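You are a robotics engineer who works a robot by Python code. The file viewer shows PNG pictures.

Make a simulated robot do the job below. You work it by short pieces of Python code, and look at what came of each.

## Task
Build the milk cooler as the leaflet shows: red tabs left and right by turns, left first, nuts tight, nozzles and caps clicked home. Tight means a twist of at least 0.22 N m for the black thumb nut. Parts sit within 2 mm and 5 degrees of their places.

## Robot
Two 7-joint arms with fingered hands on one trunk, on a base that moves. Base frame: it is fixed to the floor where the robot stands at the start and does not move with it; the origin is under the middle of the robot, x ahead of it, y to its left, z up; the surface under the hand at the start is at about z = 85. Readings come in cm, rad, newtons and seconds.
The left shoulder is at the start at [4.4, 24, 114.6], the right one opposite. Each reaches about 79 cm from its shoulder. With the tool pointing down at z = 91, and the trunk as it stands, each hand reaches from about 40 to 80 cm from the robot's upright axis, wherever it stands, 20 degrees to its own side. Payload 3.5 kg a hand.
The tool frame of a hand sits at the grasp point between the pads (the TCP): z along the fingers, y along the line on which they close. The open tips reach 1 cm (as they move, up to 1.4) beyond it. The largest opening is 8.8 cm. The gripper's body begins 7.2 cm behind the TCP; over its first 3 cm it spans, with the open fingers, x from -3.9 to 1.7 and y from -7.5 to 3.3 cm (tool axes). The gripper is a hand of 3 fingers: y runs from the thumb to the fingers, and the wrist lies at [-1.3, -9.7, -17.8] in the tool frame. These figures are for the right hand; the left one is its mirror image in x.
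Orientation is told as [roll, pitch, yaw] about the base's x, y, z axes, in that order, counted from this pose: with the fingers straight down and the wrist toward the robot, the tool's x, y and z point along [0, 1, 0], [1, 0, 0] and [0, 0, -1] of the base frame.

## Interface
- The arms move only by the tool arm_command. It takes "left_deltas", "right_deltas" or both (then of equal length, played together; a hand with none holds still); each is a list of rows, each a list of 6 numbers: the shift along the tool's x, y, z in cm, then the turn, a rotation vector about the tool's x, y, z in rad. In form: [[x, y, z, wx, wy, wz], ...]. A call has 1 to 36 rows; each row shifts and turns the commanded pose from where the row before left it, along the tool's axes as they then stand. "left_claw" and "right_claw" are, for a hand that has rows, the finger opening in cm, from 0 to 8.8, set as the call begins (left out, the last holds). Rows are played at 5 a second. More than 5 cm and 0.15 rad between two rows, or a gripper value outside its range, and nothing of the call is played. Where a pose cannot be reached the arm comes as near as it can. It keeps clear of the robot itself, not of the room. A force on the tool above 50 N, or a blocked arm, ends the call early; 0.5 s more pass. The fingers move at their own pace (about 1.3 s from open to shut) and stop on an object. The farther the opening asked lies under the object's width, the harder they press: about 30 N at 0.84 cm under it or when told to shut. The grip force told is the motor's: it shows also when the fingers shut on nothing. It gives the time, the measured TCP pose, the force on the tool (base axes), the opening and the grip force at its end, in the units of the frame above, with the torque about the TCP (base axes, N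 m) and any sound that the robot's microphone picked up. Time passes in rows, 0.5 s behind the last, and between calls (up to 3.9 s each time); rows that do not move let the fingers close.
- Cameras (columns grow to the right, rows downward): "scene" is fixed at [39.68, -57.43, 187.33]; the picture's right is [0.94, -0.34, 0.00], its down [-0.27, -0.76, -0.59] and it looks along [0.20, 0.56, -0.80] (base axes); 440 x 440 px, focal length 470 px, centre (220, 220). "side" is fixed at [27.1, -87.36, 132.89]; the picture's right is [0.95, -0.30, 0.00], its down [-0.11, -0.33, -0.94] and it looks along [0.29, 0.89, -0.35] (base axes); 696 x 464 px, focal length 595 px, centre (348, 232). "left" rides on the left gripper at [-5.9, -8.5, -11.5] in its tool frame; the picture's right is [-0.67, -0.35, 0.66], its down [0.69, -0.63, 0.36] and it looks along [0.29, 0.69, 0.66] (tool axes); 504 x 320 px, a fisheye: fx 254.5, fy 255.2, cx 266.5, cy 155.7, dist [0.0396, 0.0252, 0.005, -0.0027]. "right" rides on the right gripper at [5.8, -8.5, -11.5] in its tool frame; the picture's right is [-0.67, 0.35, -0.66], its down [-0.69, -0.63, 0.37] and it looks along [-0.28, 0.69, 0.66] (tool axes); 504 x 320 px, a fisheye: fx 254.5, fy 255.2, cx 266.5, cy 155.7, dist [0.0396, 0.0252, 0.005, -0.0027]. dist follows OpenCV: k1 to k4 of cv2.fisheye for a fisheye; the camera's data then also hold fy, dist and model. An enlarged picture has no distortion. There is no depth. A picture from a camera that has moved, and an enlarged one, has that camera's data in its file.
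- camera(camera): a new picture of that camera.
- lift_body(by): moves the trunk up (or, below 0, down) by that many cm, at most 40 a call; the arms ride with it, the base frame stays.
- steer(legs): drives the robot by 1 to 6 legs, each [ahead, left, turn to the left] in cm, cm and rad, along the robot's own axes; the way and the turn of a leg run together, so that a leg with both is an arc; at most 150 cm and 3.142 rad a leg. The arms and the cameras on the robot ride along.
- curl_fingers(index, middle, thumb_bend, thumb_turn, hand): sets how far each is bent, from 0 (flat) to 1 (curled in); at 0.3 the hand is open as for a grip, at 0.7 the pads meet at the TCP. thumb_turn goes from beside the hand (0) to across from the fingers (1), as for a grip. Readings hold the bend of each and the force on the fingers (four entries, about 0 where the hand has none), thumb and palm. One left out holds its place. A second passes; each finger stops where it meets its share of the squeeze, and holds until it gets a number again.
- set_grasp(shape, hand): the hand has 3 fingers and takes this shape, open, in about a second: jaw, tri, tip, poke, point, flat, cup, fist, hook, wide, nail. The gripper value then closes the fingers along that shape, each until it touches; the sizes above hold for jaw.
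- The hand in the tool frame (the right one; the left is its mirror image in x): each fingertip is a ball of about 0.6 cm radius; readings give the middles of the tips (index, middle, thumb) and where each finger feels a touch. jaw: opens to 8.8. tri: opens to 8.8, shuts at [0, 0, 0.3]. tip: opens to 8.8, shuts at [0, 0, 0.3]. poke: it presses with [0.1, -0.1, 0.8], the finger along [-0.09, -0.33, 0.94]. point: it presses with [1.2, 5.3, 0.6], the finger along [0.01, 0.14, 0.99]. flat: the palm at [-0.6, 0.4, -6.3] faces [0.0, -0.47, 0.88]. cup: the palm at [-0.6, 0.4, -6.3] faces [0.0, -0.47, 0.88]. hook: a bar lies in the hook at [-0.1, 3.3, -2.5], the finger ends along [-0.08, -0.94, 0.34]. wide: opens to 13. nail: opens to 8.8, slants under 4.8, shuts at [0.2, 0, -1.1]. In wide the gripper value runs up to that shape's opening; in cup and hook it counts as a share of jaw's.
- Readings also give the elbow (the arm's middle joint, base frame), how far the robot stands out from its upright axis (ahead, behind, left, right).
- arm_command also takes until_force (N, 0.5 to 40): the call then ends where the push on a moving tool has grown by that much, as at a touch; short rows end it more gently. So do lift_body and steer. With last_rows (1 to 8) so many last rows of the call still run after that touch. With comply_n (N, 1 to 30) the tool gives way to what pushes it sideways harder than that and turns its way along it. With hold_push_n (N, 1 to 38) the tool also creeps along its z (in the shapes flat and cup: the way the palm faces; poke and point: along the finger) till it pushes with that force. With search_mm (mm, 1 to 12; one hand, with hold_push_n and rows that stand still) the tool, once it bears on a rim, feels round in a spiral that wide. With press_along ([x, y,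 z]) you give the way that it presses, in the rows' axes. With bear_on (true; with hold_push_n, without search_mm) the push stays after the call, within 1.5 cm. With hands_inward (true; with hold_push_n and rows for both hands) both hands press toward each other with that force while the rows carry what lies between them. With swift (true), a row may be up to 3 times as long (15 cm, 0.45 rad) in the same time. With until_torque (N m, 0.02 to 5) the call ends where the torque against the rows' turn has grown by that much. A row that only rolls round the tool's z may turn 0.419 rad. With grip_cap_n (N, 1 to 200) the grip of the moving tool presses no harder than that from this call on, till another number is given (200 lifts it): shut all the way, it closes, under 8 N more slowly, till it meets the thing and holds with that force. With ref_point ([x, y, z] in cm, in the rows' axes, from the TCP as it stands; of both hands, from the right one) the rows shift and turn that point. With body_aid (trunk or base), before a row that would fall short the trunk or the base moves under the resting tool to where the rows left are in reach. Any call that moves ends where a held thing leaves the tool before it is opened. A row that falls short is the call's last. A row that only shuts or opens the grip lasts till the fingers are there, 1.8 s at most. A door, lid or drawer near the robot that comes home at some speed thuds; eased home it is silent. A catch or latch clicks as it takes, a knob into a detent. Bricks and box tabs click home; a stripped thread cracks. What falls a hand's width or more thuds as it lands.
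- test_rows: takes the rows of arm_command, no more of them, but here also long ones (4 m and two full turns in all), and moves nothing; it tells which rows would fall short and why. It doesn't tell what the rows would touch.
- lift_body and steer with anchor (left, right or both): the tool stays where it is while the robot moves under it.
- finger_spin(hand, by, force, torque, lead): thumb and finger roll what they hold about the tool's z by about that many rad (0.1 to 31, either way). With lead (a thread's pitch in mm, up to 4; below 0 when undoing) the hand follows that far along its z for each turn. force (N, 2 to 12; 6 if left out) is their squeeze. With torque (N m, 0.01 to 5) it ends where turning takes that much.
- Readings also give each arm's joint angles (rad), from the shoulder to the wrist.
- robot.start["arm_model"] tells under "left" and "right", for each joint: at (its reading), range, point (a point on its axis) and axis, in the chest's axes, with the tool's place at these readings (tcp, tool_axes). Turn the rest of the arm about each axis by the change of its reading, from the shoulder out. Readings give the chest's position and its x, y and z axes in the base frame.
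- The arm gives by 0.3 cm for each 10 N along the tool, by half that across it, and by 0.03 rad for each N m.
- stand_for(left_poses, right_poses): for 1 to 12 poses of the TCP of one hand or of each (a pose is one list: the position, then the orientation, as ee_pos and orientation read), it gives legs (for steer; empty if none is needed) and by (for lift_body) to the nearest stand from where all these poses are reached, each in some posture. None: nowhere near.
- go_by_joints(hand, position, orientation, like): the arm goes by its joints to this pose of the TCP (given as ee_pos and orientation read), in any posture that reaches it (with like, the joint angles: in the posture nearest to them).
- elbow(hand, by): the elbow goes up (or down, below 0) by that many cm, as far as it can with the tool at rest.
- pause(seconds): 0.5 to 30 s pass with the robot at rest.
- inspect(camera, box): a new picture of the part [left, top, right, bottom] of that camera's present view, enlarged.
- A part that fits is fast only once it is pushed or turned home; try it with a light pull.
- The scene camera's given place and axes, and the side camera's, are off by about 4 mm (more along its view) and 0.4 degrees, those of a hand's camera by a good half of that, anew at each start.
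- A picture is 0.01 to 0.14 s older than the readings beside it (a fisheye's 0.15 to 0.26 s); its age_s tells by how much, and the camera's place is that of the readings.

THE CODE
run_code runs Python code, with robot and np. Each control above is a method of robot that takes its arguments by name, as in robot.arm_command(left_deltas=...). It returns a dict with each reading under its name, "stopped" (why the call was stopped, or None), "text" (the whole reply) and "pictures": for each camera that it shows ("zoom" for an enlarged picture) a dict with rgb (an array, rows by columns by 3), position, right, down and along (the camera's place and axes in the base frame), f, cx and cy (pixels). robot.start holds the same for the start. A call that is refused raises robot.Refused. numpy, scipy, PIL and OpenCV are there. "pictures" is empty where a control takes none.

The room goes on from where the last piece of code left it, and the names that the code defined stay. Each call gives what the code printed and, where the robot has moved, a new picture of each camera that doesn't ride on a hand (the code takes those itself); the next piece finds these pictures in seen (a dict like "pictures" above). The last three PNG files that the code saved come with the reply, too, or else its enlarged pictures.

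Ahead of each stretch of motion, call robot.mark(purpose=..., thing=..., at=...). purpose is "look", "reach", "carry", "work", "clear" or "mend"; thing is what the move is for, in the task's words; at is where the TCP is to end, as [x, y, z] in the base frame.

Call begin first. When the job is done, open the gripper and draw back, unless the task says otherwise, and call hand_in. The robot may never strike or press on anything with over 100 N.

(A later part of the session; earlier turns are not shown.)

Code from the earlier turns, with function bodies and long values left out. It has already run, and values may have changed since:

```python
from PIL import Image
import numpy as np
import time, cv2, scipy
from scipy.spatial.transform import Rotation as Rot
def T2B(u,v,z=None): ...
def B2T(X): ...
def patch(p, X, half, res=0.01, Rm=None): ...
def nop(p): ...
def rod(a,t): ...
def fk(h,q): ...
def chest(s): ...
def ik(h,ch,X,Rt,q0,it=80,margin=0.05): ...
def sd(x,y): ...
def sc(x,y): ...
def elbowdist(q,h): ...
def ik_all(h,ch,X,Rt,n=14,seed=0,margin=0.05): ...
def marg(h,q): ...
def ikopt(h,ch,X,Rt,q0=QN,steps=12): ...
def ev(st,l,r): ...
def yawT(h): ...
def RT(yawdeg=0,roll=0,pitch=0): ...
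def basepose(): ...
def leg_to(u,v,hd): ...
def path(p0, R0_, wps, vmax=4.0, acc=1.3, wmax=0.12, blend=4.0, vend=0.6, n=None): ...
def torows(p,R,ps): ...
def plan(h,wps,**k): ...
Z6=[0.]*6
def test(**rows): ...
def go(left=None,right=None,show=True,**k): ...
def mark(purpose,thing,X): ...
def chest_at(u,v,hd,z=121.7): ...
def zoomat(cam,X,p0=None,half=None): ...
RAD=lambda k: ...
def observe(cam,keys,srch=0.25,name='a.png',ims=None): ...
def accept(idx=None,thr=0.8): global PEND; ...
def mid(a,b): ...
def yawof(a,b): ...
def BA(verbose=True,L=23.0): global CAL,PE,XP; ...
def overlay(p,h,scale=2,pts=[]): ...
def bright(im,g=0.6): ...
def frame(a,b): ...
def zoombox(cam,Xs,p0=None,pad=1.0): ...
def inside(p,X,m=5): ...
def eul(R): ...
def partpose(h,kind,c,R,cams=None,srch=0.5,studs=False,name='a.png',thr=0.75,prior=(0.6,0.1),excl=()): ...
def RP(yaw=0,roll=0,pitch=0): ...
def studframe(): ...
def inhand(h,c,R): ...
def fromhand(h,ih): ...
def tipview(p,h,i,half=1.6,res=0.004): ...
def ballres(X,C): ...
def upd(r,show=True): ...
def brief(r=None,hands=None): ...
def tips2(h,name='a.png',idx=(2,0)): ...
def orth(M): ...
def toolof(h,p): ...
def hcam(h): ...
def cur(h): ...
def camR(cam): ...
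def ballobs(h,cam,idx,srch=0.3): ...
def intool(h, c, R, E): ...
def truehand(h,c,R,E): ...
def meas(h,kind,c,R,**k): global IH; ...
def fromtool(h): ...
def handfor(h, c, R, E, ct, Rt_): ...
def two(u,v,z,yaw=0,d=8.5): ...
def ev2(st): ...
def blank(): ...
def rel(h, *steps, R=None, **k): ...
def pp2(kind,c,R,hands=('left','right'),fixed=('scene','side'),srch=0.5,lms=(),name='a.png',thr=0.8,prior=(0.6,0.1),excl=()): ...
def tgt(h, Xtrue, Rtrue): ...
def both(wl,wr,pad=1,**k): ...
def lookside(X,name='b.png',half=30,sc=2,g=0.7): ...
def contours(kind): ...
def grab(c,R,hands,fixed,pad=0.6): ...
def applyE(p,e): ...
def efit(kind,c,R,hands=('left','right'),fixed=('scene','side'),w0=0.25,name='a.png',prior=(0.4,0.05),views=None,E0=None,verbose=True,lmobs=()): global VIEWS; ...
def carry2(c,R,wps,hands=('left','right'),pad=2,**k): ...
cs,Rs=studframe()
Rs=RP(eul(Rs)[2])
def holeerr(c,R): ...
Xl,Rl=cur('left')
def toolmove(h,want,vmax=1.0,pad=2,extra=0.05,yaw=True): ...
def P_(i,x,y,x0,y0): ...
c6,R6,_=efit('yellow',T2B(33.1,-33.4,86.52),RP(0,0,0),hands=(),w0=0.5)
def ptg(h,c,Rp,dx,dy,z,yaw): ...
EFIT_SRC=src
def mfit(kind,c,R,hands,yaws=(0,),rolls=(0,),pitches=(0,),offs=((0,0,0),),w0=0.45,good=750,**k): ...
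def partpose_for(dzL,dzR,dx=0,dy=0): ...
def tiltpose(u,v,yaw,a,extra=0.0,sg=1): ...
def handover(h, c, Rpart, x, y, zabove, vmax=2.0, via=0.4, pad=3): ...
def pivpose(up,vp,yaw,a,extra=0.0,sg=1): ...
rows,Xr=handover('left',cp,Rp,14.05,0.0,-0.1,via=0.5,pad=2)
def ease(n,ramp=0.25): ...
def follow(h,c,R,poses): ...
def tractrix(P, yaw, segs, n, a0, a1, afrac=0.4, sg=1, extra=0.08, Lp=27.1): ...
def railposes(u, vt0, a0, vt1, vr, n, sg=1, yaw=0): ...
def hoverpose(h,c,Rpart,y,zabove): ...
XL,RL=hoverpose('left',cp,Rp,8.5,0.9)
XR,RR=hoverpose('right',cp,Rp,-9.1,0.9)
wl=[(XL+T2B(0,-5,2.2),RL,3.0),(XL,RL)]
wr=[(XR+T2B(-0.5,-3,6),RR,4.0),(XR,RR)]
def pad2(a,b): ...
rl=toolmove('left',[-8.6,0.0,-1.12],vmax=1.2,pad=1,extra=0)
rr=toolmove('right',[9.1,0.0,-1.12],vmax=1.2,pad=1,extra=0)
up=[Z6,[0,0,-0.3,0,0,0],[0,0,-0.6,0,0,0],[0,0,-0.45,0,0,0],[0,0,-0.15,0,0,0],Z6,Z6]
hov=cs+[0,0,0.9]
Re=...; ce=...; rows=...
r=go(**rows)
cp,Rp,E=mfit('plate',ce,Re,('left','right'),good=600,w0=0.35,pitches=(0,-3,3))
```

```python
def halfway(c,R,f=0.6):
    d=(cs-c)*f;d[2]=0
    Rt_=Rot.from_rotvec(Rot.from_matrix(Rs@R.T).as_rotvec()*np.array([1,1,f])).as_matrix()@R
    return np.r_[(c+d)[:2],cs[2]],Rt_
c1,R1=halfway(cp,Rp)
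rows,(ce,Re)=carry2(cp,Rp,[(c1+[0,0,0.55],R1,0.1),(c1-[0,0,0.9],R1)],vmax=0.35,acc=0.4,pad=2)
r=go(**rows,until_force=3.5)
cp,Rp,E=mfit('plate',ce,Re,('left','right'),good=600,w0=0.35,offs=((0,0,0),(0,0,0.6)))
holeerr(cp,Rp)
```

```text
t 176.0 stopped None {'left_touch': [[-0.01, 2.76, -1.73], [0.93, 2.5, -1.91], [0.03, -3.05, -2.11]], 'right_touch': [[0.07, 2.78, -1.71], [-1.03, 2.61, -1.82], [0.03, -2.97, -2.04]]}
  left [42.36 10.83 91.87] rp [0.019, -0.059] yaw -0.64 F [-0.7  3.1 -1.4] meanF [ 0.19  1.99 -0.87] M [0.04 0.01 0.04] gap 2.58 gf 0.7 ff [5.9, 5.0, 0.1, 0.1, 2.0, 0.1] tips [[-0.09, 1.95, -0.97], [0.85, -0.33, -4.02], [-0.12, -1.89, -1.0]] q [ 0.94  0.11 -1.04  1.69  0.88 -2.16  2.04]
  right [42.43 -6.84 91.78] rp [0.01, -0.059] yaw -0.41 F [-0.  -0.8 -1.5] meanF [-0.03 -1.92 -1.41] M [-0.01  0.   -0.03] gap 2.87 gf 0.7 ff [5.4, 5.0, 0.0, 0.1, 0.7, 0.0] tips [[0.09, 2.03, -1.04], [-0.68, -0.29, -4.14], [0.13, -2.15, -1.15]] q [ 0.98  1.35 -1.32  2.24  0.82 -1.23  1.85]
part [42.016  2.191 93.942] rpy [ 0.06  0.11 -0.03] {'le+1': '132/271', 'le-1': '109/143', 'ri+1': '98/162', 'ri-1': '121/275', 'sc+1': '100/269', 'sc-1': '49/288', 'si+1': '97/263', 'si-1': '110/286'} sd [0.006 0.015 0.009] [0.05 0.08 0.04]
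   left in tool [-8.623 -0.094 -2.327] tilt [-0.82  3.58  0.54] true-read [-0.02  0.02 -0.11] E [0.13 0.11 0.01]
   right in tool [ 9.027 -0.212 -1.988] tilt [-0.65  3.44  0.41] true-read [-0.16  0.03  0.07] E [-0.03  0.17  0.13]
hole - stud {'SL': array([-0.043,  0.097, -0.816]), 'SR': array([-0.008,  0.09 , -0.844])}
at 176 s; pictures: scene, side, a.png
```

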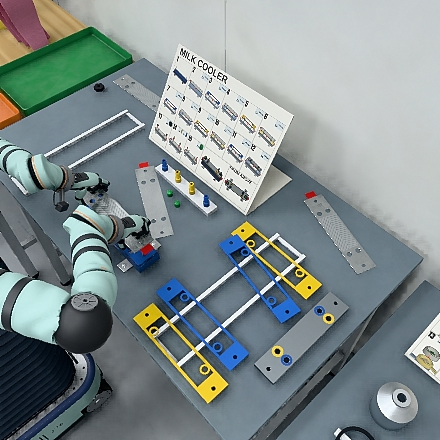

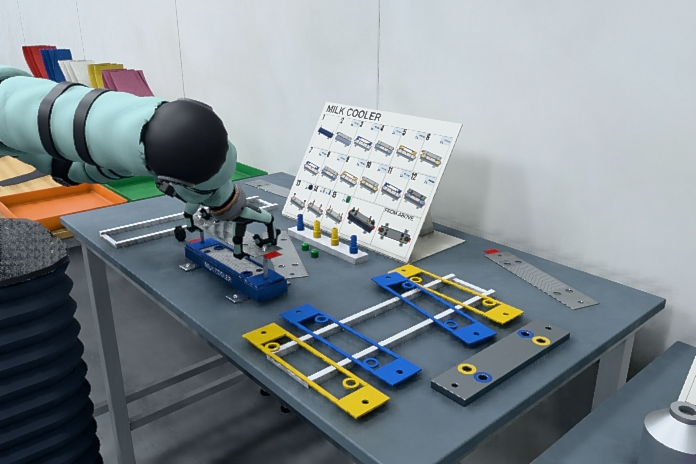

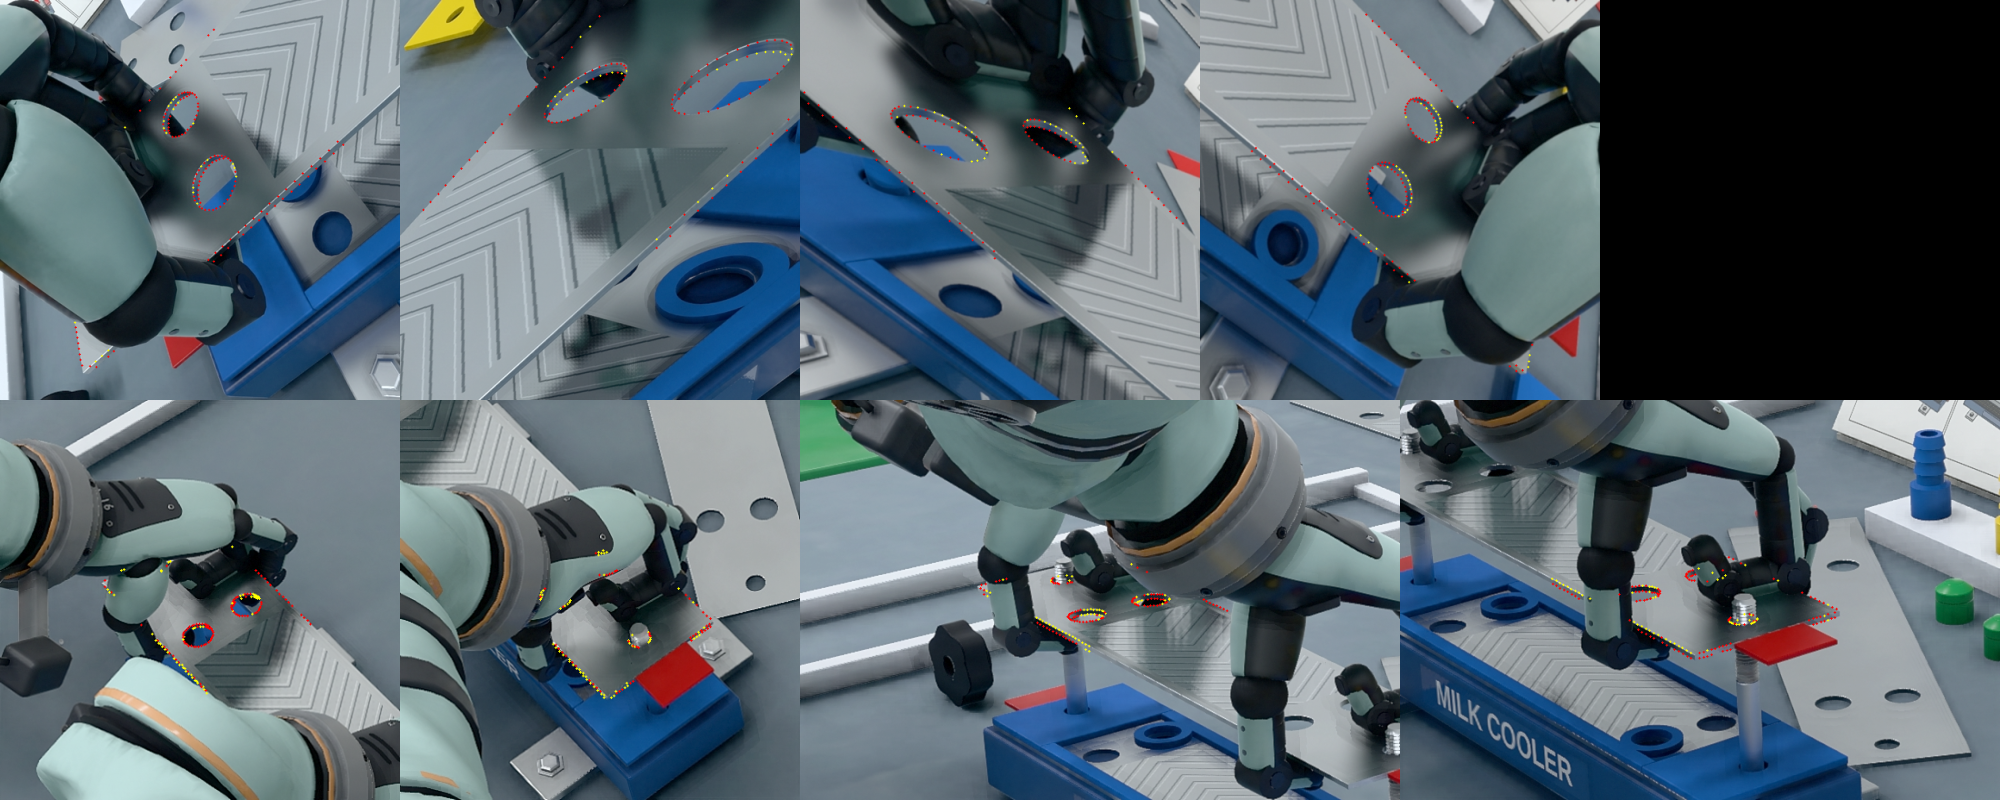

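```python
def lower_release(stacktop):
    dz=(cur('left')[0][2]+cur('right')[0][2])/2-(stacktop+0.45)
    r=go(left=rel('left',(0,-0.03,-dz),vmax=0.9,acc=0.5),right=rel('right',(0,-0.03,-dz),vmax=0.9,acc=0.5),until_force=6)
    if r['stopped']: return r
    mark('clear','plate',cur('right')[0]+[0,0,8])
    go(left=[Z6]*2,right=[Z6]*2,left_claw=5.0,right_claw=5.0,grip_cap_n=7,show=False)
    return go(left=[Z6]*2,right=[Z6]*2,left_claw=7.2,right_claw=7.2)
r=lower_release(88.55)
cp,Rp,E=mfit('plate',np.r_[cs[:2],88.75],Rs,('left','right'),good=500,w0=0.3)
holeerr(cp,Rp)
```

```text
t 177.7 stopped None {'left_touch': [[-0.04, 2.83, -1.71], [1.04, 2.52, -1.86], [0.09, -2.99, -2.13]], 'right_touch': [[-0.02, 2.76, -1.61], [-1.02, 2.58, -1.87], [0.02, -2.95, -2.0]]}
  left [42.49 10.66 89.05] rp [0.018, -0.061] yaw -0.64 F [-0.2  2.  -1.7] meanF None M [0.03 0.01 0.07] gap 2.57 gf 0.3 ff [6.0, 5.1, 0.0, 0.0, 2.0, 0.0] tips [[-0.09, 1.95, -0.97], [0.85, -0.33, -4.02], [-0.12, -1.89, -1.0]] q [ 0.94  0.12 -1.11  1.64  0.82 -2.05  2.03]
  right [42.3  -6.86 88.92] rp [0.01, -0.059] yaw -0.41 F [ 0.1 -1.7  0.3] meanF None M [-0.04 -0.01 -0.01] gap 2.88 gf 0.9 ff [5.2, 5.0, 0.0, 0.1, 0.6, 0.0] tips [[0.09, 2.03, -1.04], [-0.68, -0.29, -4.14], [0.13, -2.15, -1.15]] q [ 0.94  1.31 -1.36  2.19  0.71 -1.2   1.87]
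t 180.2 stopped None {}
  left [42.52 10.76 89.13] rp [0.017, -0.061] yaw -0.64 F [-0.2  0.2  0.2] meanF [0.27 0.06 0.19] M [ 0.03 -0.   -0.01] gap 7.16 gf 0.0 ff [0.0, 0.0, 0.0, 0.0, 0.1, 0.0] tips [[0.0, 4.14, 0.32], [0.77, -0.3, -4.02], [0.02, -4.17, 0.15]] q [ 0.94  0.12 -1.11  1.64  0.82 -2.04  2.02]
  right [42.45 -6.85 88.88] rp [0.012, -0.059] yaw -0.41 F [ 0.6  0.1 -0.2] meanF [0.32 0.24 0.25] M [ 0.03 -0.03 -0.01] gap 7.12 gf 0.0 ff [0.0, 0.1, 0.0, 0.0, 0.0, 0.0] tips [[0.04, 4.06, 0.28], [-0.66, -0.28, -3.98], [0.01, -4.23, 0.04]] q [ 0.94  1.31 -1.36  2.18  0.71 -1.19  1.87]
part [42.049  2.168 88.756] rpy [ 0.    0.08 -0.03] {'le+1': '164/272', 'le-1': '127/152', 'ri+1': '176/231', 'ri-1': '161/274', 'sc+1': '118/269', 'sc-1': '108/287', 'si+1': '165/265', 'si-1': '182/287'} sd [0.005 0.012 0.008] [0.04 0.07 0.03]
   left in tool [-8.599 -0.217  0.046] tilt [-0.89  3.49  0.64] true-read [-0.15  0.   -0.17] E [-0.02  0.04 -0.1 ]
   right in tool [ 8.988 -0.232  0.263] tilt [-0.76  3.45  0.33] true-read [-0.24  0.03  0.03] E [-0.02  0.08  0.09]
hole - stud {'SL': array([-0.008,  0.073, -6.015]), 'SR': array([ 0.024,  0.066, -6.017])}
at 180 s; pictures: scene, side, a.png
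```

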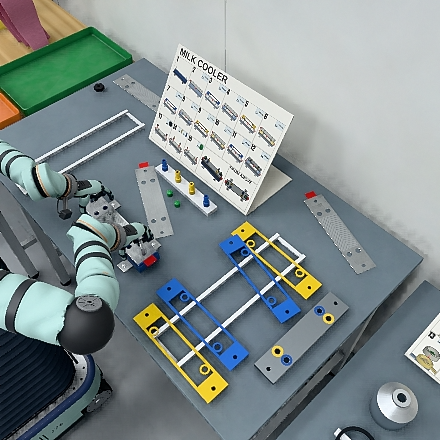

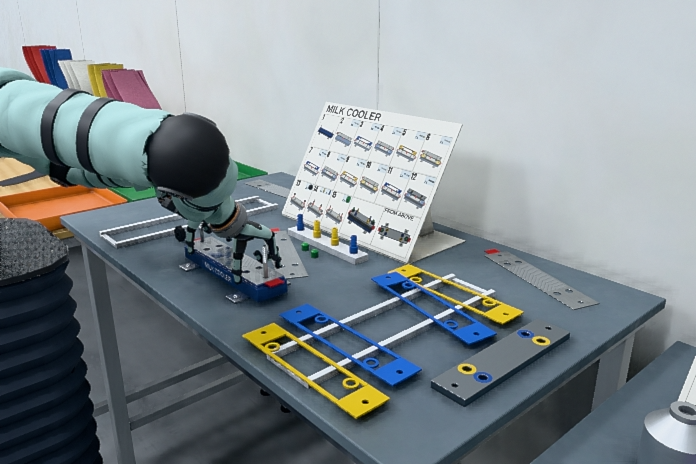

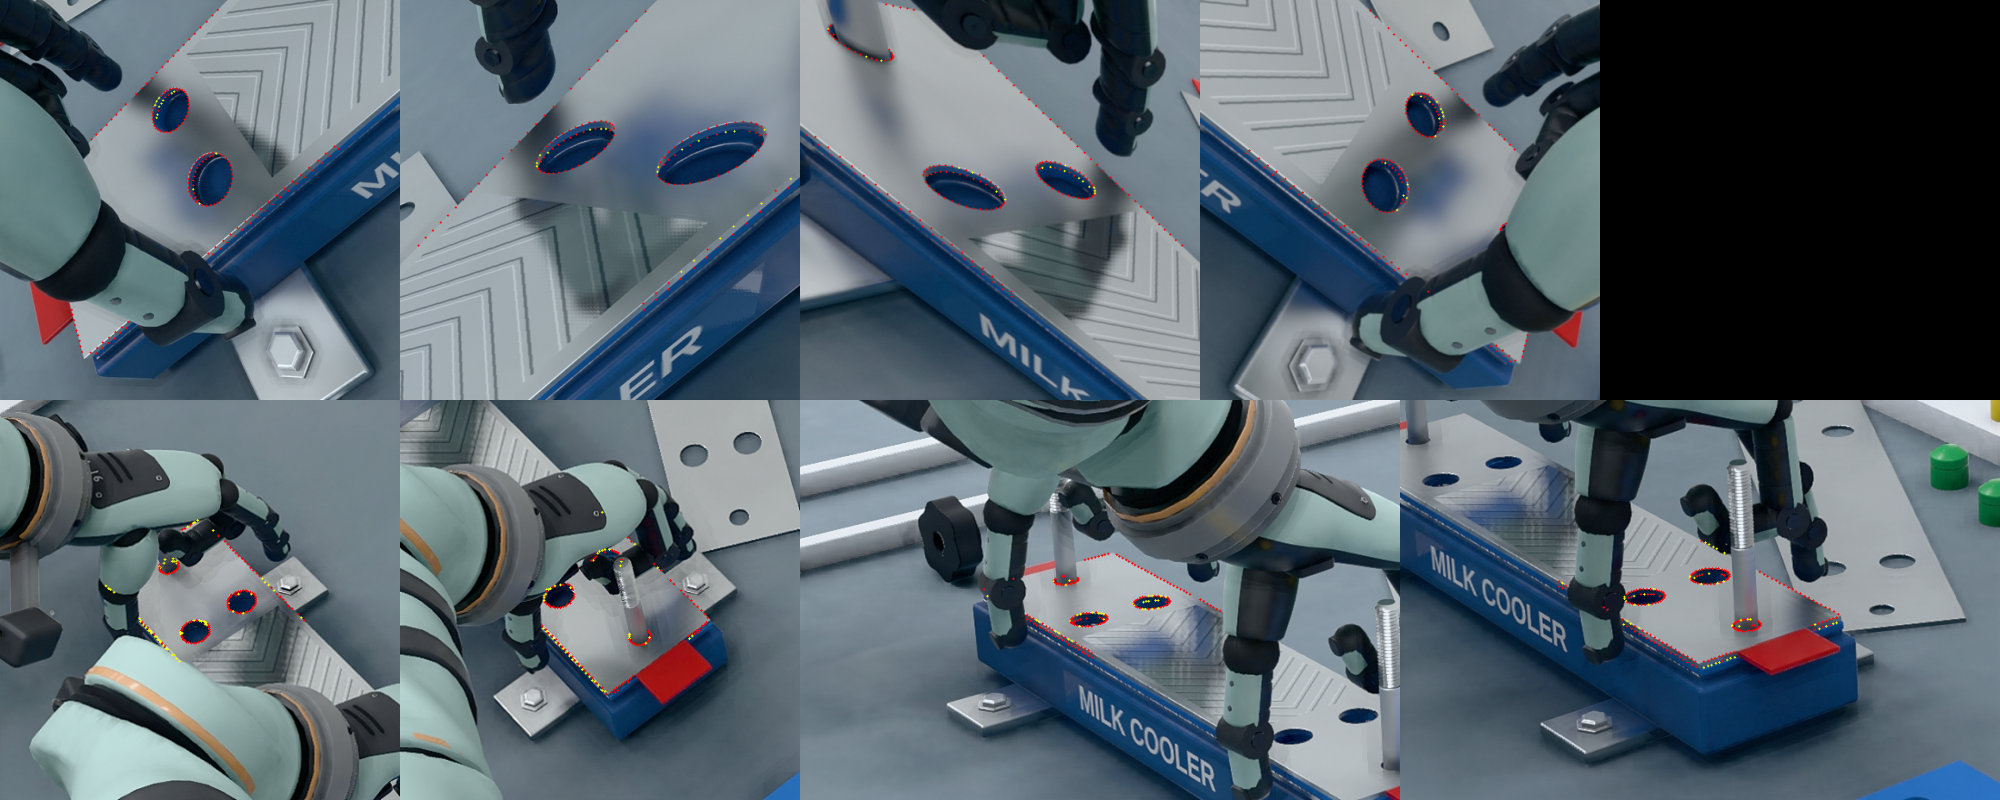

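```python
cP1,RP1,_=mfit('plate',T2B(55.9,5.1,85.245),RP(-27,0,0),(),good=400,w0=0.5,yaws=(0,1.5,-1.5),name='b.png')
cY,RY=c6.copy(),RP(eul(R6)[2],0,0)
upd(robot.set_grasp(shape='tip',hand='right'),False)
XR=cY+RY@np.array([2.6,0,0])+[0,0,1.6];RR=RT(eul(RY)[2])
XL=cP1+RP1@np.array([0,14.05,0])+[0,0,3.0];RL=RT(eul(RP1)[2])
mark('reach','yellow gasket',XR-[0,0,1.5])
Xl,_=cur('left');Xr,_=cur('right')
wl=[(Xl+[0,0,9.0],RT(0),2.0),(XL+[0,0,8],RL,5.0),(XL,RL)]
wr=[(Xr+[0,0,9.0],RT(0),2.0),(XR+T2B(1,5,8.5),RR,5.0),(XR,RR)]
rows=both(wl,wr,pad=2,vmax=3.2);print(len(rows['left']));test(**rows)
for k in('left','right'):
    X,Rh=cur(k);o=[]
    for rw in rows[k][:9]:
        X=X+Rh@np.array(rw[:3]);Rh=Rh@Rot.from_rotvec(rw[3:]).as_matrix();o.append(B2T(X).round(1).tolist())
    print(k,o)
```

```text
Traceback (most recent call last):
  File "code121", line 2, in <module>
    cP1,RP1,_=mfit('plate',T2B(55.9,5.1,85.245),RP(-27,0,0),(),good=400,w0=0.5,yaws=(0,1.5,-1.5),name='b.png')
              ~~~~^^^^^^^^^^^^^^^^^^^^^^^^^^^^^^^^^^^^^^^^^^^^^^^^^^^^^^^^^^^^^^^^^^^^^^^^^^^^^^^^^^^^^^^^^^^^
  File "code82", line 12, in mfit
    try: c2,R2,E=efit(kind,c+R@np.array(o,float),R_,hands=hands,w0=w0,prior=(0.8,0.08),views=views,name=None,verbose=False,**k)
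                 ~~~~^^^^^^^^^^^^^^^^^^^^^^^^^^^^^^^^^^^^^^^^^^^^^^^^^^^^^^^^^^^^^^^^^^^^^^^^^^^^^^^^^^^^^^^^^^^^^^^^^^^^^^^^^^
TypeError: efit() got multiple values for keyword argument 'name'
at 180 s; pictures: none, as the robot has not moved
```

```python
def mfit(kind,c,R,hands,yaws=(0,),rolls=(0,),pitches=(0,),offs=((0,0,0),),w0=0.45,good=750,name='a.png',**k):
    views=None;best=None
    import itertools
    for o,y,ro,p in itertools.product(offs,yaws,rolls,pitches):
        R_=R@Rot.from_euler('xyz',[ro,p,y],degrees=True).as_matrix()
        try: c2,R2,E=efit(kind,c+R@np.array(o,float),R_,hands=hands,w0=w0,prior=(0.8,0.08),views=views,name=None,verbose=False,**k)
        except np.linalg.LinAlgError: views=VIEWS;continue
        views=VIEWS
        if best is None or INL>best[0]: best=(INL,c2,R2)
        if INL>good: break
    return efit(kind,best[1],best[2],hands=hands,w0=0.15,views=views,name=name,**k)
def trace(rows,n=40,step=1):
    for k in rows:
        X,Rh=cur(k);o=[]
        for rw in rows[k][:n]:
            X=X+Rh@np.array(rw[:3]);Rh=Rh@Rot.from_rotvec(rw[3:]).as_matrix();o.append(B2T(X).round(1).tolist())
        print(k,o[::step])
cP1,RP1,_=mfit('plate',T2B(55.9,5.1,85.245),RP(-27,0,0),(),good=400,w0=0.5,yaws=(0,1.5,-1.5),name='b.png')
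cY,RY=c6.copy(),RP(eul(R6)[2],0,0)
XR=cY+RY@np.array([2.6,0,0])+[0,0,1.6];RR=RT(eul(RY)[2])
XL=cP1+RP1@np.array([0,14.05,0])+[0,0,3.0];RL=RT(eul(RP1)[2])
Xl,_=cur('left');Xr,_=cur('right')
wl=[(Xl+[0,0,9.0],RT(0),2.0),(XL+[0,0,8],RL,5.0),(XL,RL)]
wr=[(Xr+[0,0,9.0],RT(0),2.0),(XR+T2B(1,5,8.5),RR,5.0),(XR,RR)]
rows=both(wl,wr,pad=2,vmax=3.2);print(len(rows['left']));test(**rows);trace(rows)
```

```text
part [55.86   5.218 85.259] rpy [-2.000e-02  7.000e-02 -2.643e+01] {'sc+1': '198/235', 'sc-1': '207/253', 'si+1': '95/230', 'si-1': '165/251'} sd [0.004 0.013 0.011] [0.03 0.21 0.03]
17
test: every row is in reach
left [[42.5, 10.8, 89.9], [42.5, 10.8, 91.8], [42.5, 10.8, 94.6], [42.8, 10.9, 97.4], [45.3, 11.8, 97.9], [48.0, 12.7, 97.6], [50.8, 13.7, 97.3], [53.5, 14.7, 97.1], [56.2, 15.7, 96.8], [58.9, 16.6, 96.5], [61.2, 17.5, 95.0], [62.1, 17.8, 92.4], [62.1, 17.8, 90.3], [62.1, 17.8, 88.9], [62.1, 17.8, 88.3], [62.1, 17.8, 88.3], [62.1, 17.8, 88.3]]
right [[42.4, -6.9, 89.8], [42.4, -6.9, 92.0], [42.4, -6.9, 95.1], [42.1, -8.0, 97.7], [41.3, -11.1, 97.6], [40.5, -14.1, 97.5], [39.7, -17.2, 97.3], [38.8, -20.2, 97.1], [38.0, -23.3, 96.9], [37.2, -26.3, 96.3], [36.6, -28.9, 94.7], [36.2, -30.9, 92.3], [35.9, -32.1, 90.2], [35.7, -33.0, 88.8], [35.7, -33.3, 88.1], [35.7, -33.3, 88.1], [35.7, -33.3, 88.1]]
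at 180 s; pictures: scene, side, b.png
```

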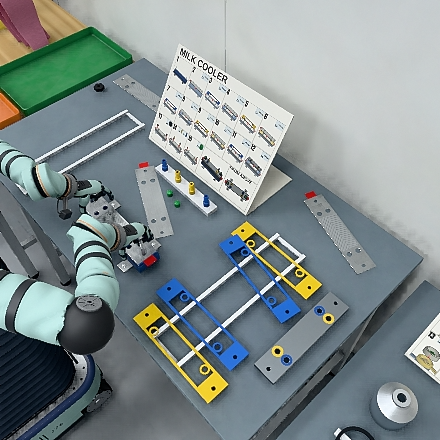

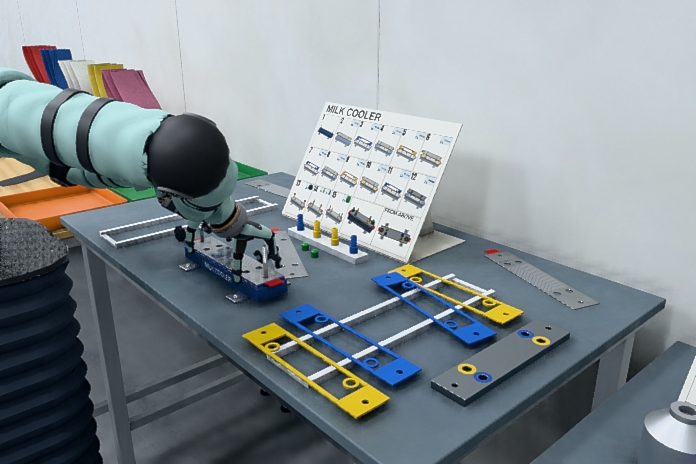

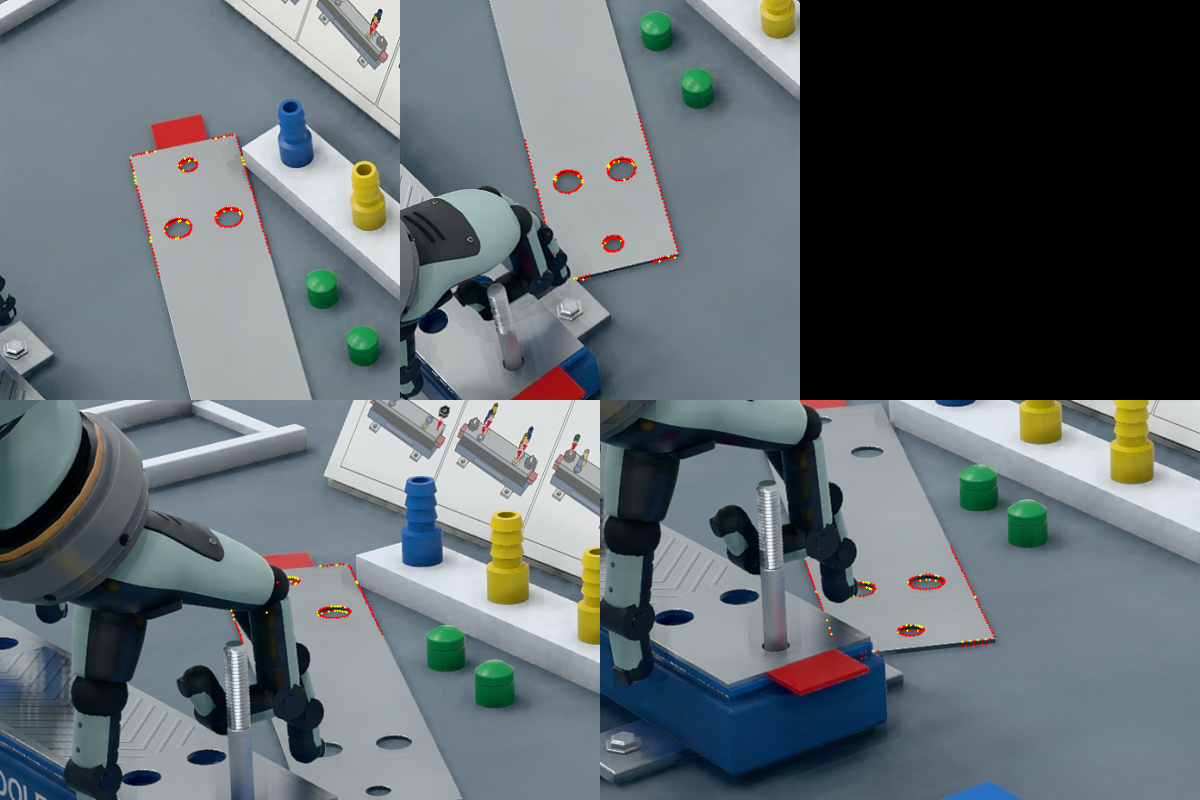

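```python
up=[[0,0,0]]
r=go(left=rel('left',(0,0,7.5),vmax=3.2),right=rel('right',(0,0,7.5),vmax=3.2),show=False)
upd(robot.set_grasp(shape='tip',hand='right'),False)
mark('reach','yellow gasket',XR-[0,0,1.5])
wl=[(XL+[0,0,7.5],RL,5.0),(XL,RL)]
wr=[(XR+T2B(1,6,9.0),RR,6.0),(XR,RR)]
rows=both(wl,wr,pad=2,vmax=3.2)
r=go(**rows,left_claw=3.2,right_claw=1.6)
cg,Rg,E=mfit('yellow',cY,RY,('right',),good=500,w0=0.35)
```

```text
t 185.6 stopped None {}
  left [61.94 17.92 87.97] rp [0.001, 0.001] yaw -26.54 F [ 0.1 -0.3 -0.4] meanF [ 0.04 -0.09 -0.51] M [-0.03  0.   -0.04] gap 3.21 gf 0.1 ff [0.0, 0.1, 0.1, 0.0, 0.0, 0.1] tips [[-0.1, 2.23, -1.12], [0.79, -0.3, -3.9], [-0.1, -2.21, -1.06]] q [ 1.17  0.21 -0.88  0.85  1.03 -1.06  0.63]
  right [ 35.71 -33.46  88.31] rp [0.005, 0.003] yaw -0.24 F [-0.6 -1.6  0.4] meanF [-0.12 -0.1  -0.2 ] M [-0.01  0.01 -0.01] gap 1.84 gf 0.0 ff [0.0, 0.0, 0.0, 0.0, 0.0, 0.1] tips [[0.15, 1.29, 0.29], [-0.82, -0.24, -3.87], [-0.06, -1.39, 0.18]] q [ 0.69  1.84 -1.43  1.84  0.87 -0.14  1.  ]
part [ 33.06  -33.329  86.518] rpy [-0.02  0.07 -0.07] {'ri+1': '63/241', 'ri-1': '44/163', 'sc+1': '98/236', 'sc-1': '159/274', 'si+1': '186/238', 'si-1': '268/279'} sd [0.005 0.008 0.008] [0.05 0.11 0.03]
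   right in tool [ 0.216 -2.537  1.746] tilt [-0.37 -0.06  0.22] true-read [-0.11 -0.1  -0.05] E [-0.09  0.01  0.02]
at 186 s; pictures: scene, side, a.png
```

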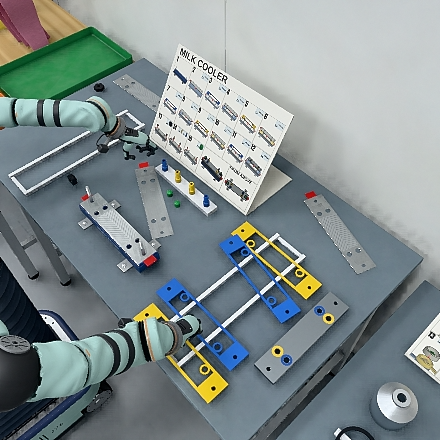

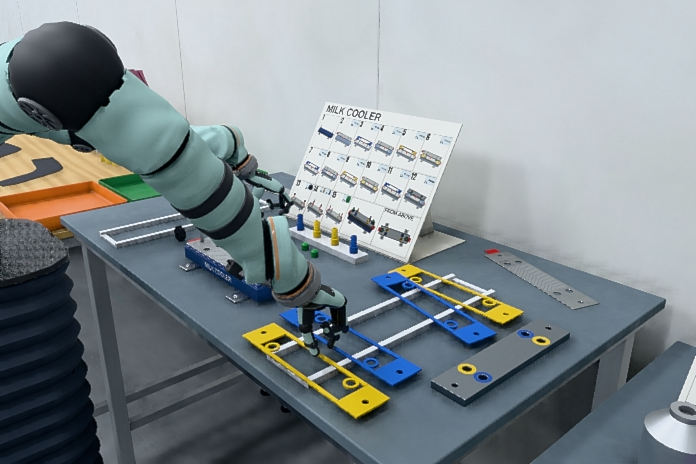

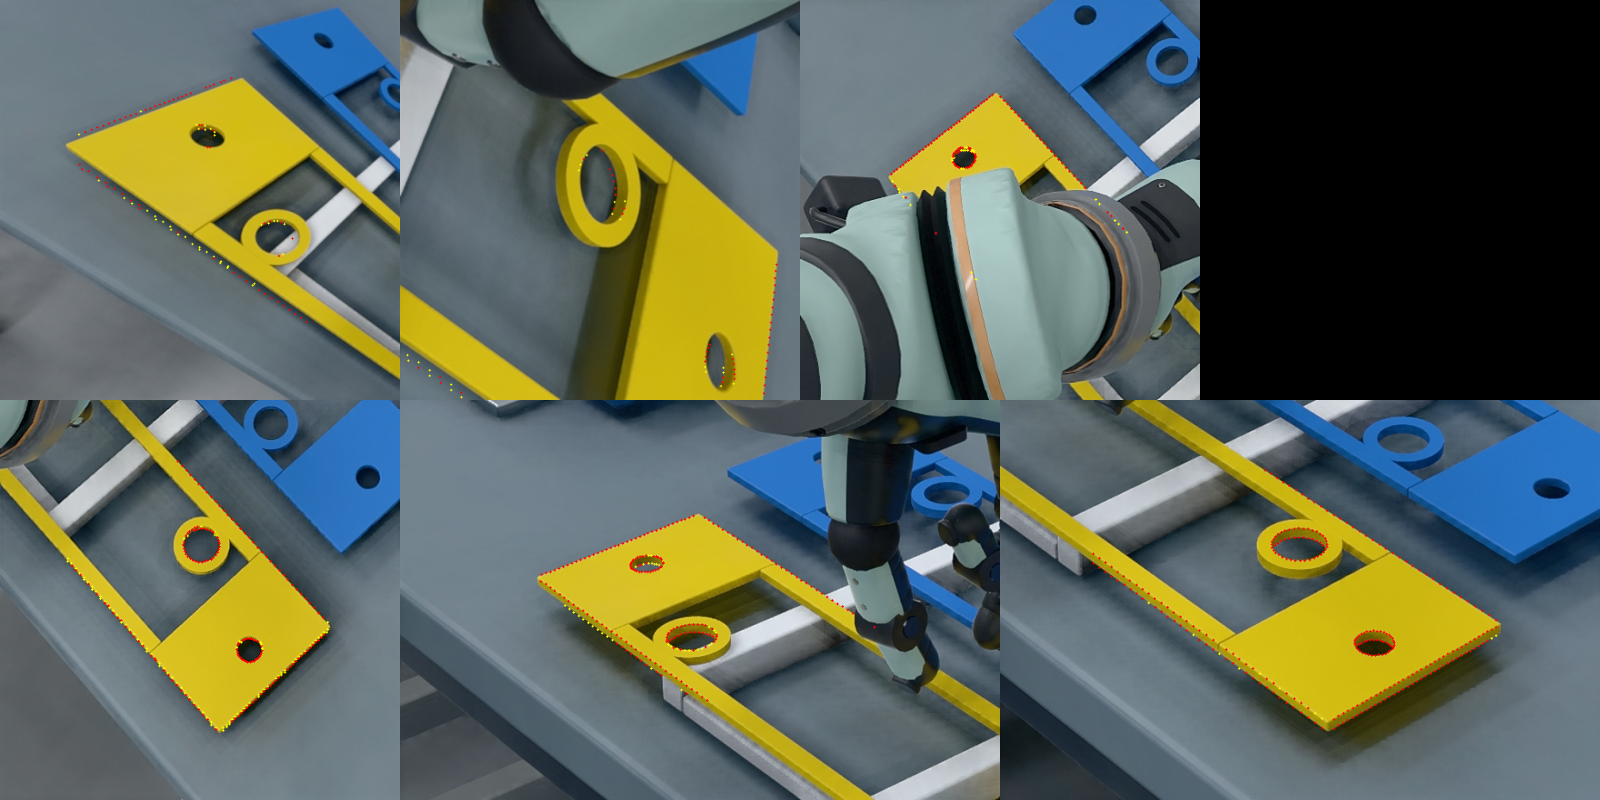

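```python
EFIT_SRC=EFIT_SRC.replace("Es[:,:3].ravel()/0.08","Es[:,:3].ravel()/0.14")
exec(EFIT_SRC,globals())
def hfit(kind,c,R,hands,name='a.png',w0=0.35,**k):
    # part pose known; search each hand's offset
    views=grab(c,R,hands,('scene','side'));E0={h:np.zeros(6) for h in hands}
    for h in hands:
        vs=[p for p in views if p['cam'] in(h,'scene','side')];best=None
        for d in[(0,0,0),(0,0,-.3),(0,0,.3),(.3,0,0),(-.3,0,0),(0,.3,0),(0,-.3,0)]:
            c2,R2,E=efit(kind,c,R,hands=(h,),views=vs,E0={h:np.r_[d,0,0,0.]},w0=w0,prior=(0.05,0.005),name=None,verbose=False)
            if best is None or INL>best[0]: best=(INL,E[h])
            if d==(0,0,0): n0=INL
        E0[h]=best[1]
    return efit(kind,c,R,hands=hands,views=views,E0=E0,w0=0.12,name=name,**k)
cg,Rg,E=hfit('yellow',cg,Rg,('right',))
p=[p for p in VIEWS if p['cam']=='side'][1]
im,_=patch(p,cg+Rg@np.array([0,-5,0]),3.3,0.008,Rg)
im=bright(im,0.7).copy();n=im.shape[0]//2
for a in np.arange(-3.2,3.3,0.2):
    k=n+int(round(a/0.008));cv2.line(im,(n-6,k),(n+6,k),(255,0,0),1)
Image.fromarray(im).save('b.png')
```

```text
part [ 33.059 -33.329  86.52 ] rpy [-0.04  0.08 -0.14] {'ri+1': '169/239', 'ri-1': '154/169', 'sc+1': '97/236', 'sc-1': '152/274', 'si+1': '195/238', 'si-1': '266/279'} sd [0.005 0.009 0.008] [0.05 0.1  0.03]
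   right in tool [ 0.128 -2.353  1.81 ] tilt [-0.36 -0.05  0.04] true-read [-0.29 -0.01  0.01] E [-0.28  0.09  0.09]
at 186 s; pictures: a.png, b.png
```

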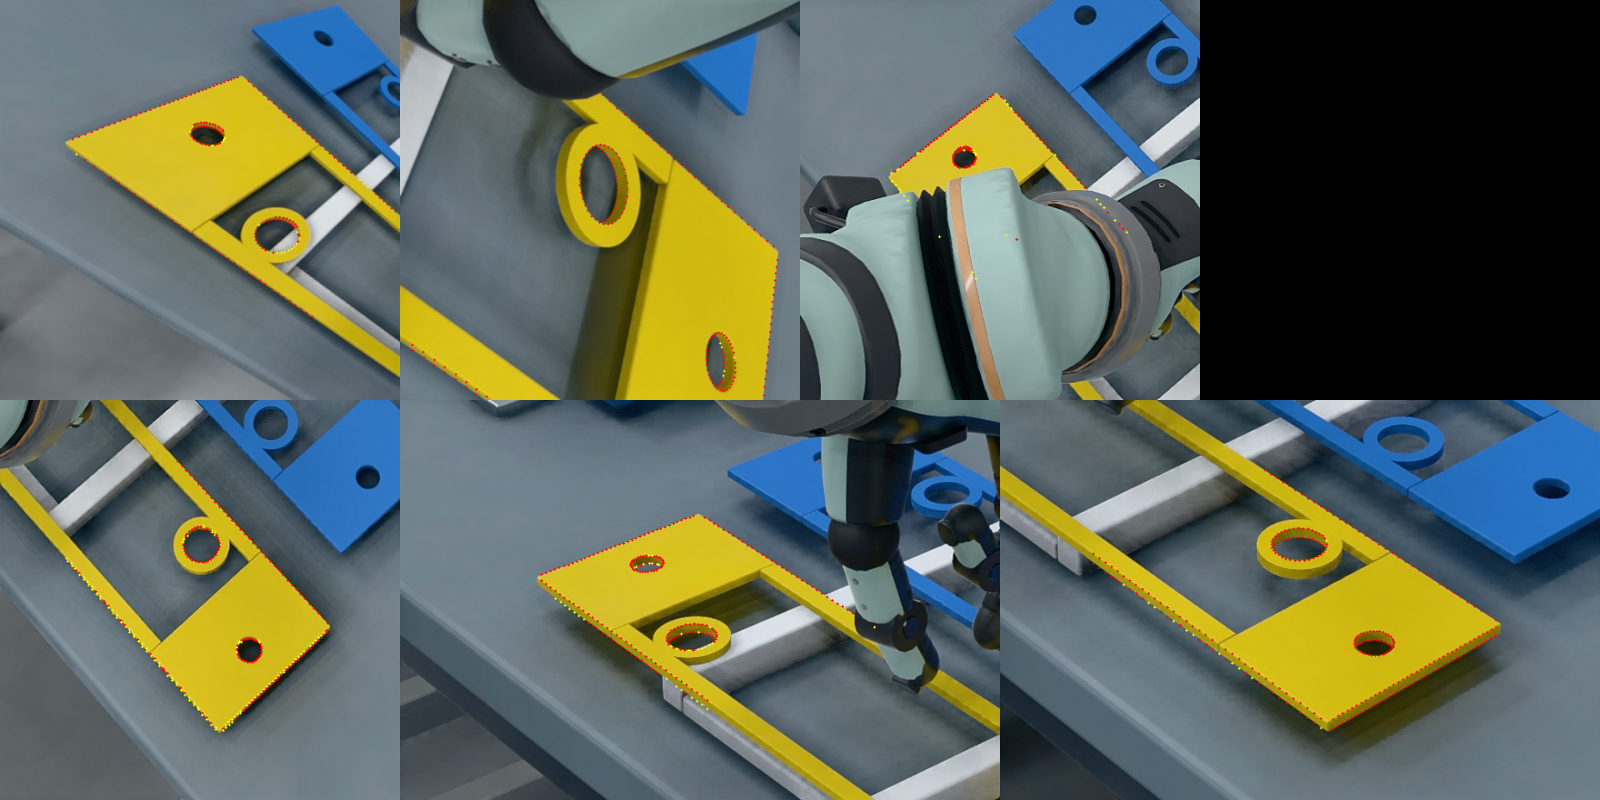

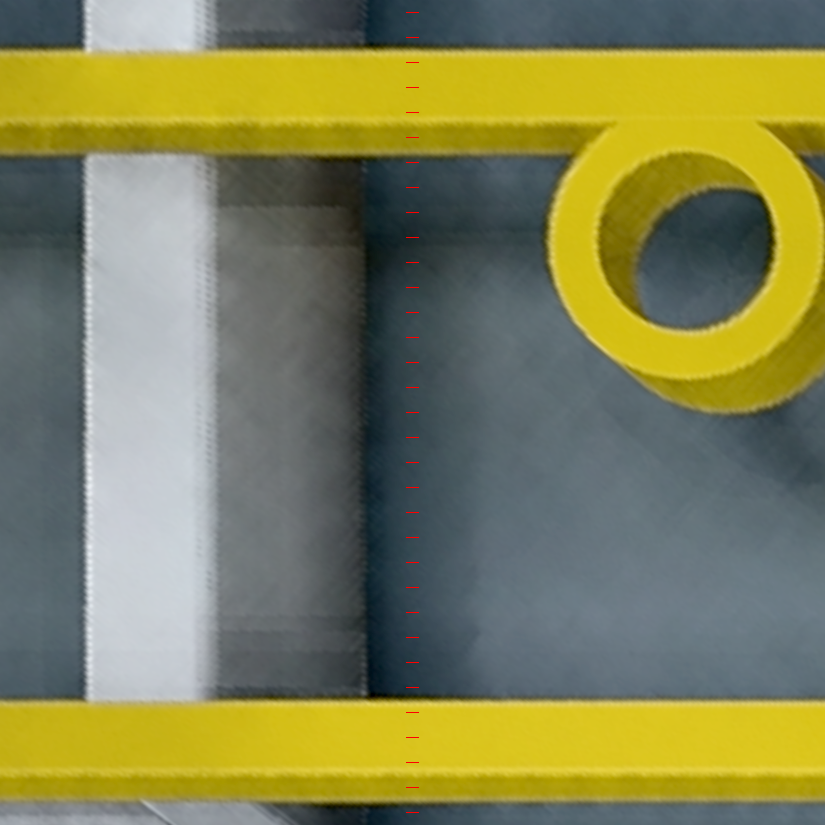

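```python
ACT=['right']
r=go(right=toolmove('right',[0.03,-2.6,0.13],vmax=1.0,pad=2,extra=0))
cg,Rg,E=mfit('yellow',cg,Rg,('right',),good=700,w0=0.35,E0=E)
```

```text
t 186.7 stopped None {}
  right [ 35.87 -33.28  86.61] rp [0.004, 0.003] yaw -0.24 F [ 0.5 -0.3  0.8] meanF [ 0.08 -0.08 -0.16] M [ 0.03 -0.    0.02] gap 1.84 gf 0.0 ff [0.1, 0.0, 0.0, 0.0, 0.0, 0.0] tips [[0.15, 1.29, 0.29], [-0.82, -0.24, -3.87], [-0.06, -1.39, 0.18]] q [ 0.58  1.79 -1.34  1.81  0.73 -0.14  1.12]
part [ 33.056 -33.331  86.521] rpy [-0.04  0.04 -0.1 ] {'ri+1': '90/240', 'ri-1': '35/142', 'sc+1': '104/229', 'sc-1': '149/275', 'si+1': '183/238', 'si-1': '268/279'} sd [0.005 0.009 0.008] [0.05 0.11 0.03]
   right in tool [ 0.015 -2.443  0.106] tilt [-0.41 -0.15  0.06] true-read [-0.37 -0.07  0.01] E [-0.12  0.14  0.02]
at 187 s; pictures: scene, side, a.png
```

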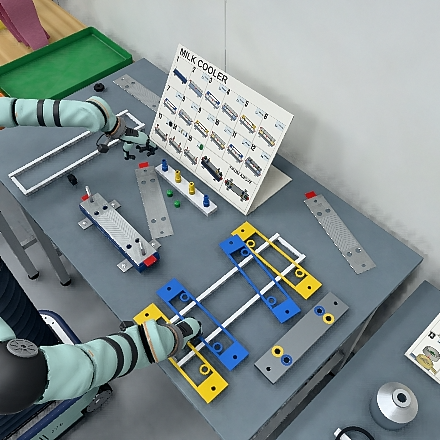

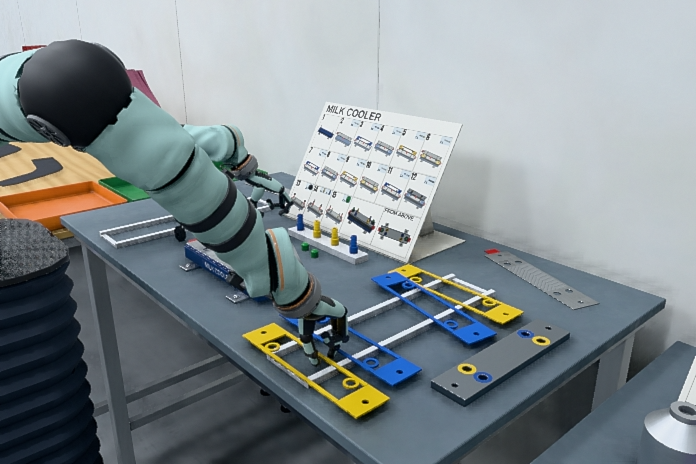

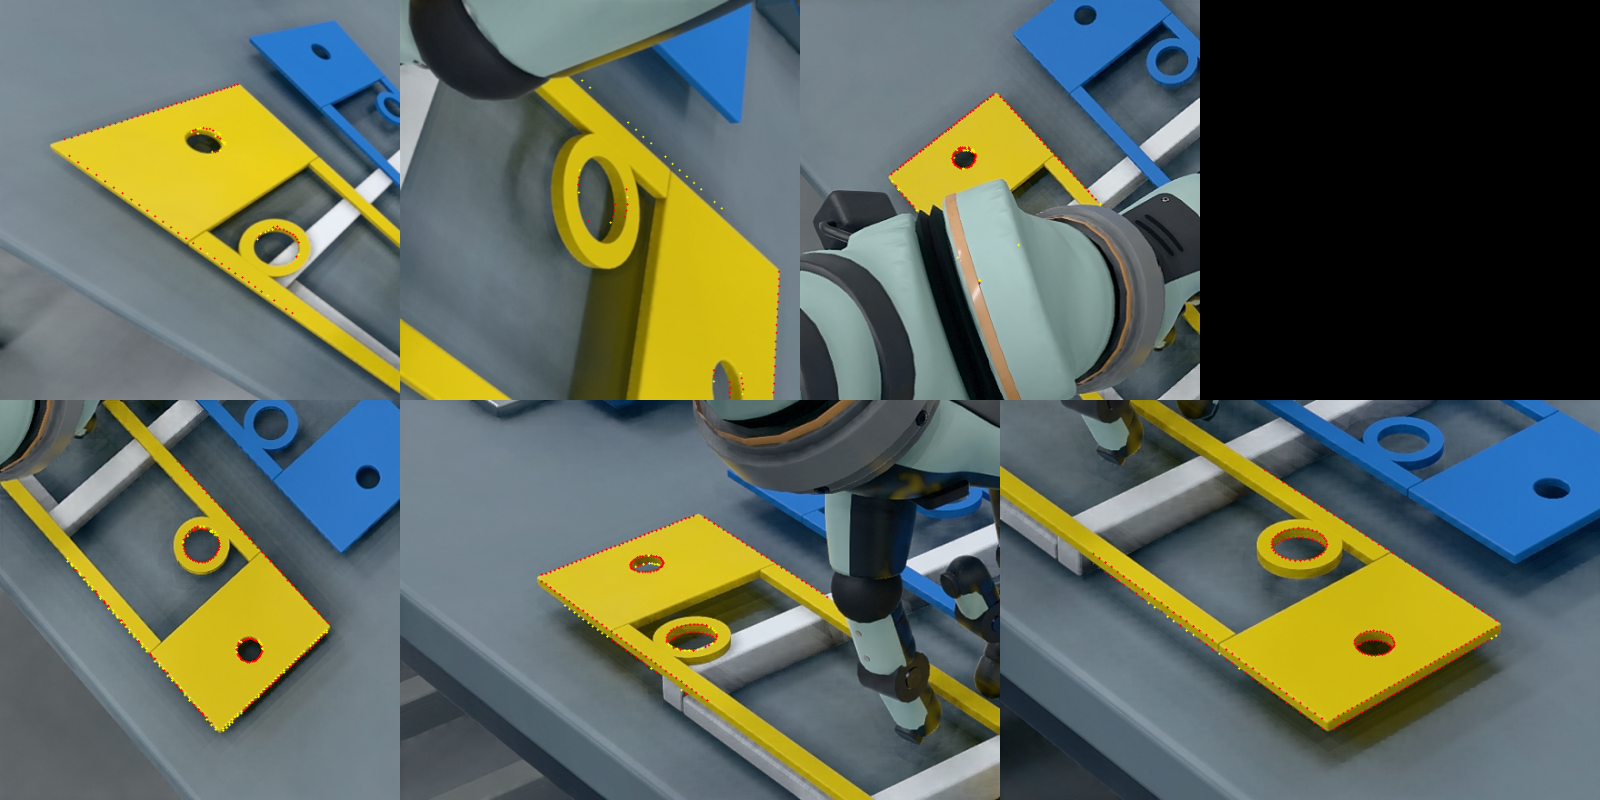

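```python
EFIT_SRC=EFIT_SRC.replace("global VIEWS,INL","global VIEWS,INL,INLD").replace("    Ed={h:Es[j]","    INLD=inl\n    Ed={h:Es[j]")
exec(EFIT_SRC,globals())
def hfrac(h):
    a=[list(map(int,v.split('/'))) for k,v in INLD.items() if k.startswith(h[:2])];return sum(x[0] for x in a)/max(1,sum(x[1] for x in a))
def mfit(kind,c,R,hands,yaws=(0,),rolls=(0,),pitches=(0,),offs=((0,0,0),),w0=0.45,good=750,name='a.png',hmin=0.6,**k):
    views=None;best=None
    import itertools
    for o,y,ro,p in itertools.product(offs,yaws,rolls,pitches):
        R_=R@Rot.from_euler('xyz',[ro,p,y],degrees=True).as_matrix()
        try: c2,R2,E=efit(kind,c+R@np.array(o,float),R_,hands=hands,w0=w0,prior=(0.8,0.08),views=views,name=None,verbose=False,**k)
        except np.linalg.LinAlgError: views=VIEWS;continue
        views=VIEWS
        if best is None or INL>best[0]: best=(INL,c2,R2,E,{h:hfrac(h) for h in hands})
        if INL>good: break
    n,c2,R2,E,fr=best
    for h in hands:
        if fr[h]>hmin: continue
        for d in[(0,0,0),(-.25,0,0),(.25,0,0),(0,.25,0),(0,-.25,0),(0,0,-.25),(0,0,.25)]:
            E0=dict(E);E0[h]=np.r_[T2B(*d),0,0,0.]
            c3_,R3_,E3=efit(kind,c2,R2,hands=hands,views=views,E0=E0,w0=0.3,prior=(0.3,0.03),name=None,verbose=False,**k)
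            if INL>n: n,E,cb,Rb=INL,E3,c3_,R3_;c2,R2=cb,Rb;fr[h]=hfrac(h)
            if fr[h]>hmin: break
    return efit(kind,c2,R2,hands=hands,w0=0.1,views=views,name=name,E0=E if hands else None,**k)
cg,Rg,E=mfit('yellow',cg,Rg,('right',),good=700,w0=0.35)
```

```text
part [ 33.056 -33.331  86.523] rpy [-0.02  0.08 -0.11] {'ri+1': '172/241', 'ri-1': '120/132', 'sc+1': '106/236', 'sc-1': '153/274', 'si+1': '191/238', 'si-1': '264/279'} sd [0.005 0.009 0.008] [0.05 0.1  0.03]
   right in tool [-1.000e-03 -2.584e+00  1.000e-01] tilt [-0.35 -0.1   0.03] true-read [-0.23 -0.05  0.  ] E [0.02 0.16 0.01]
at 187 s; pictures: a.png
```

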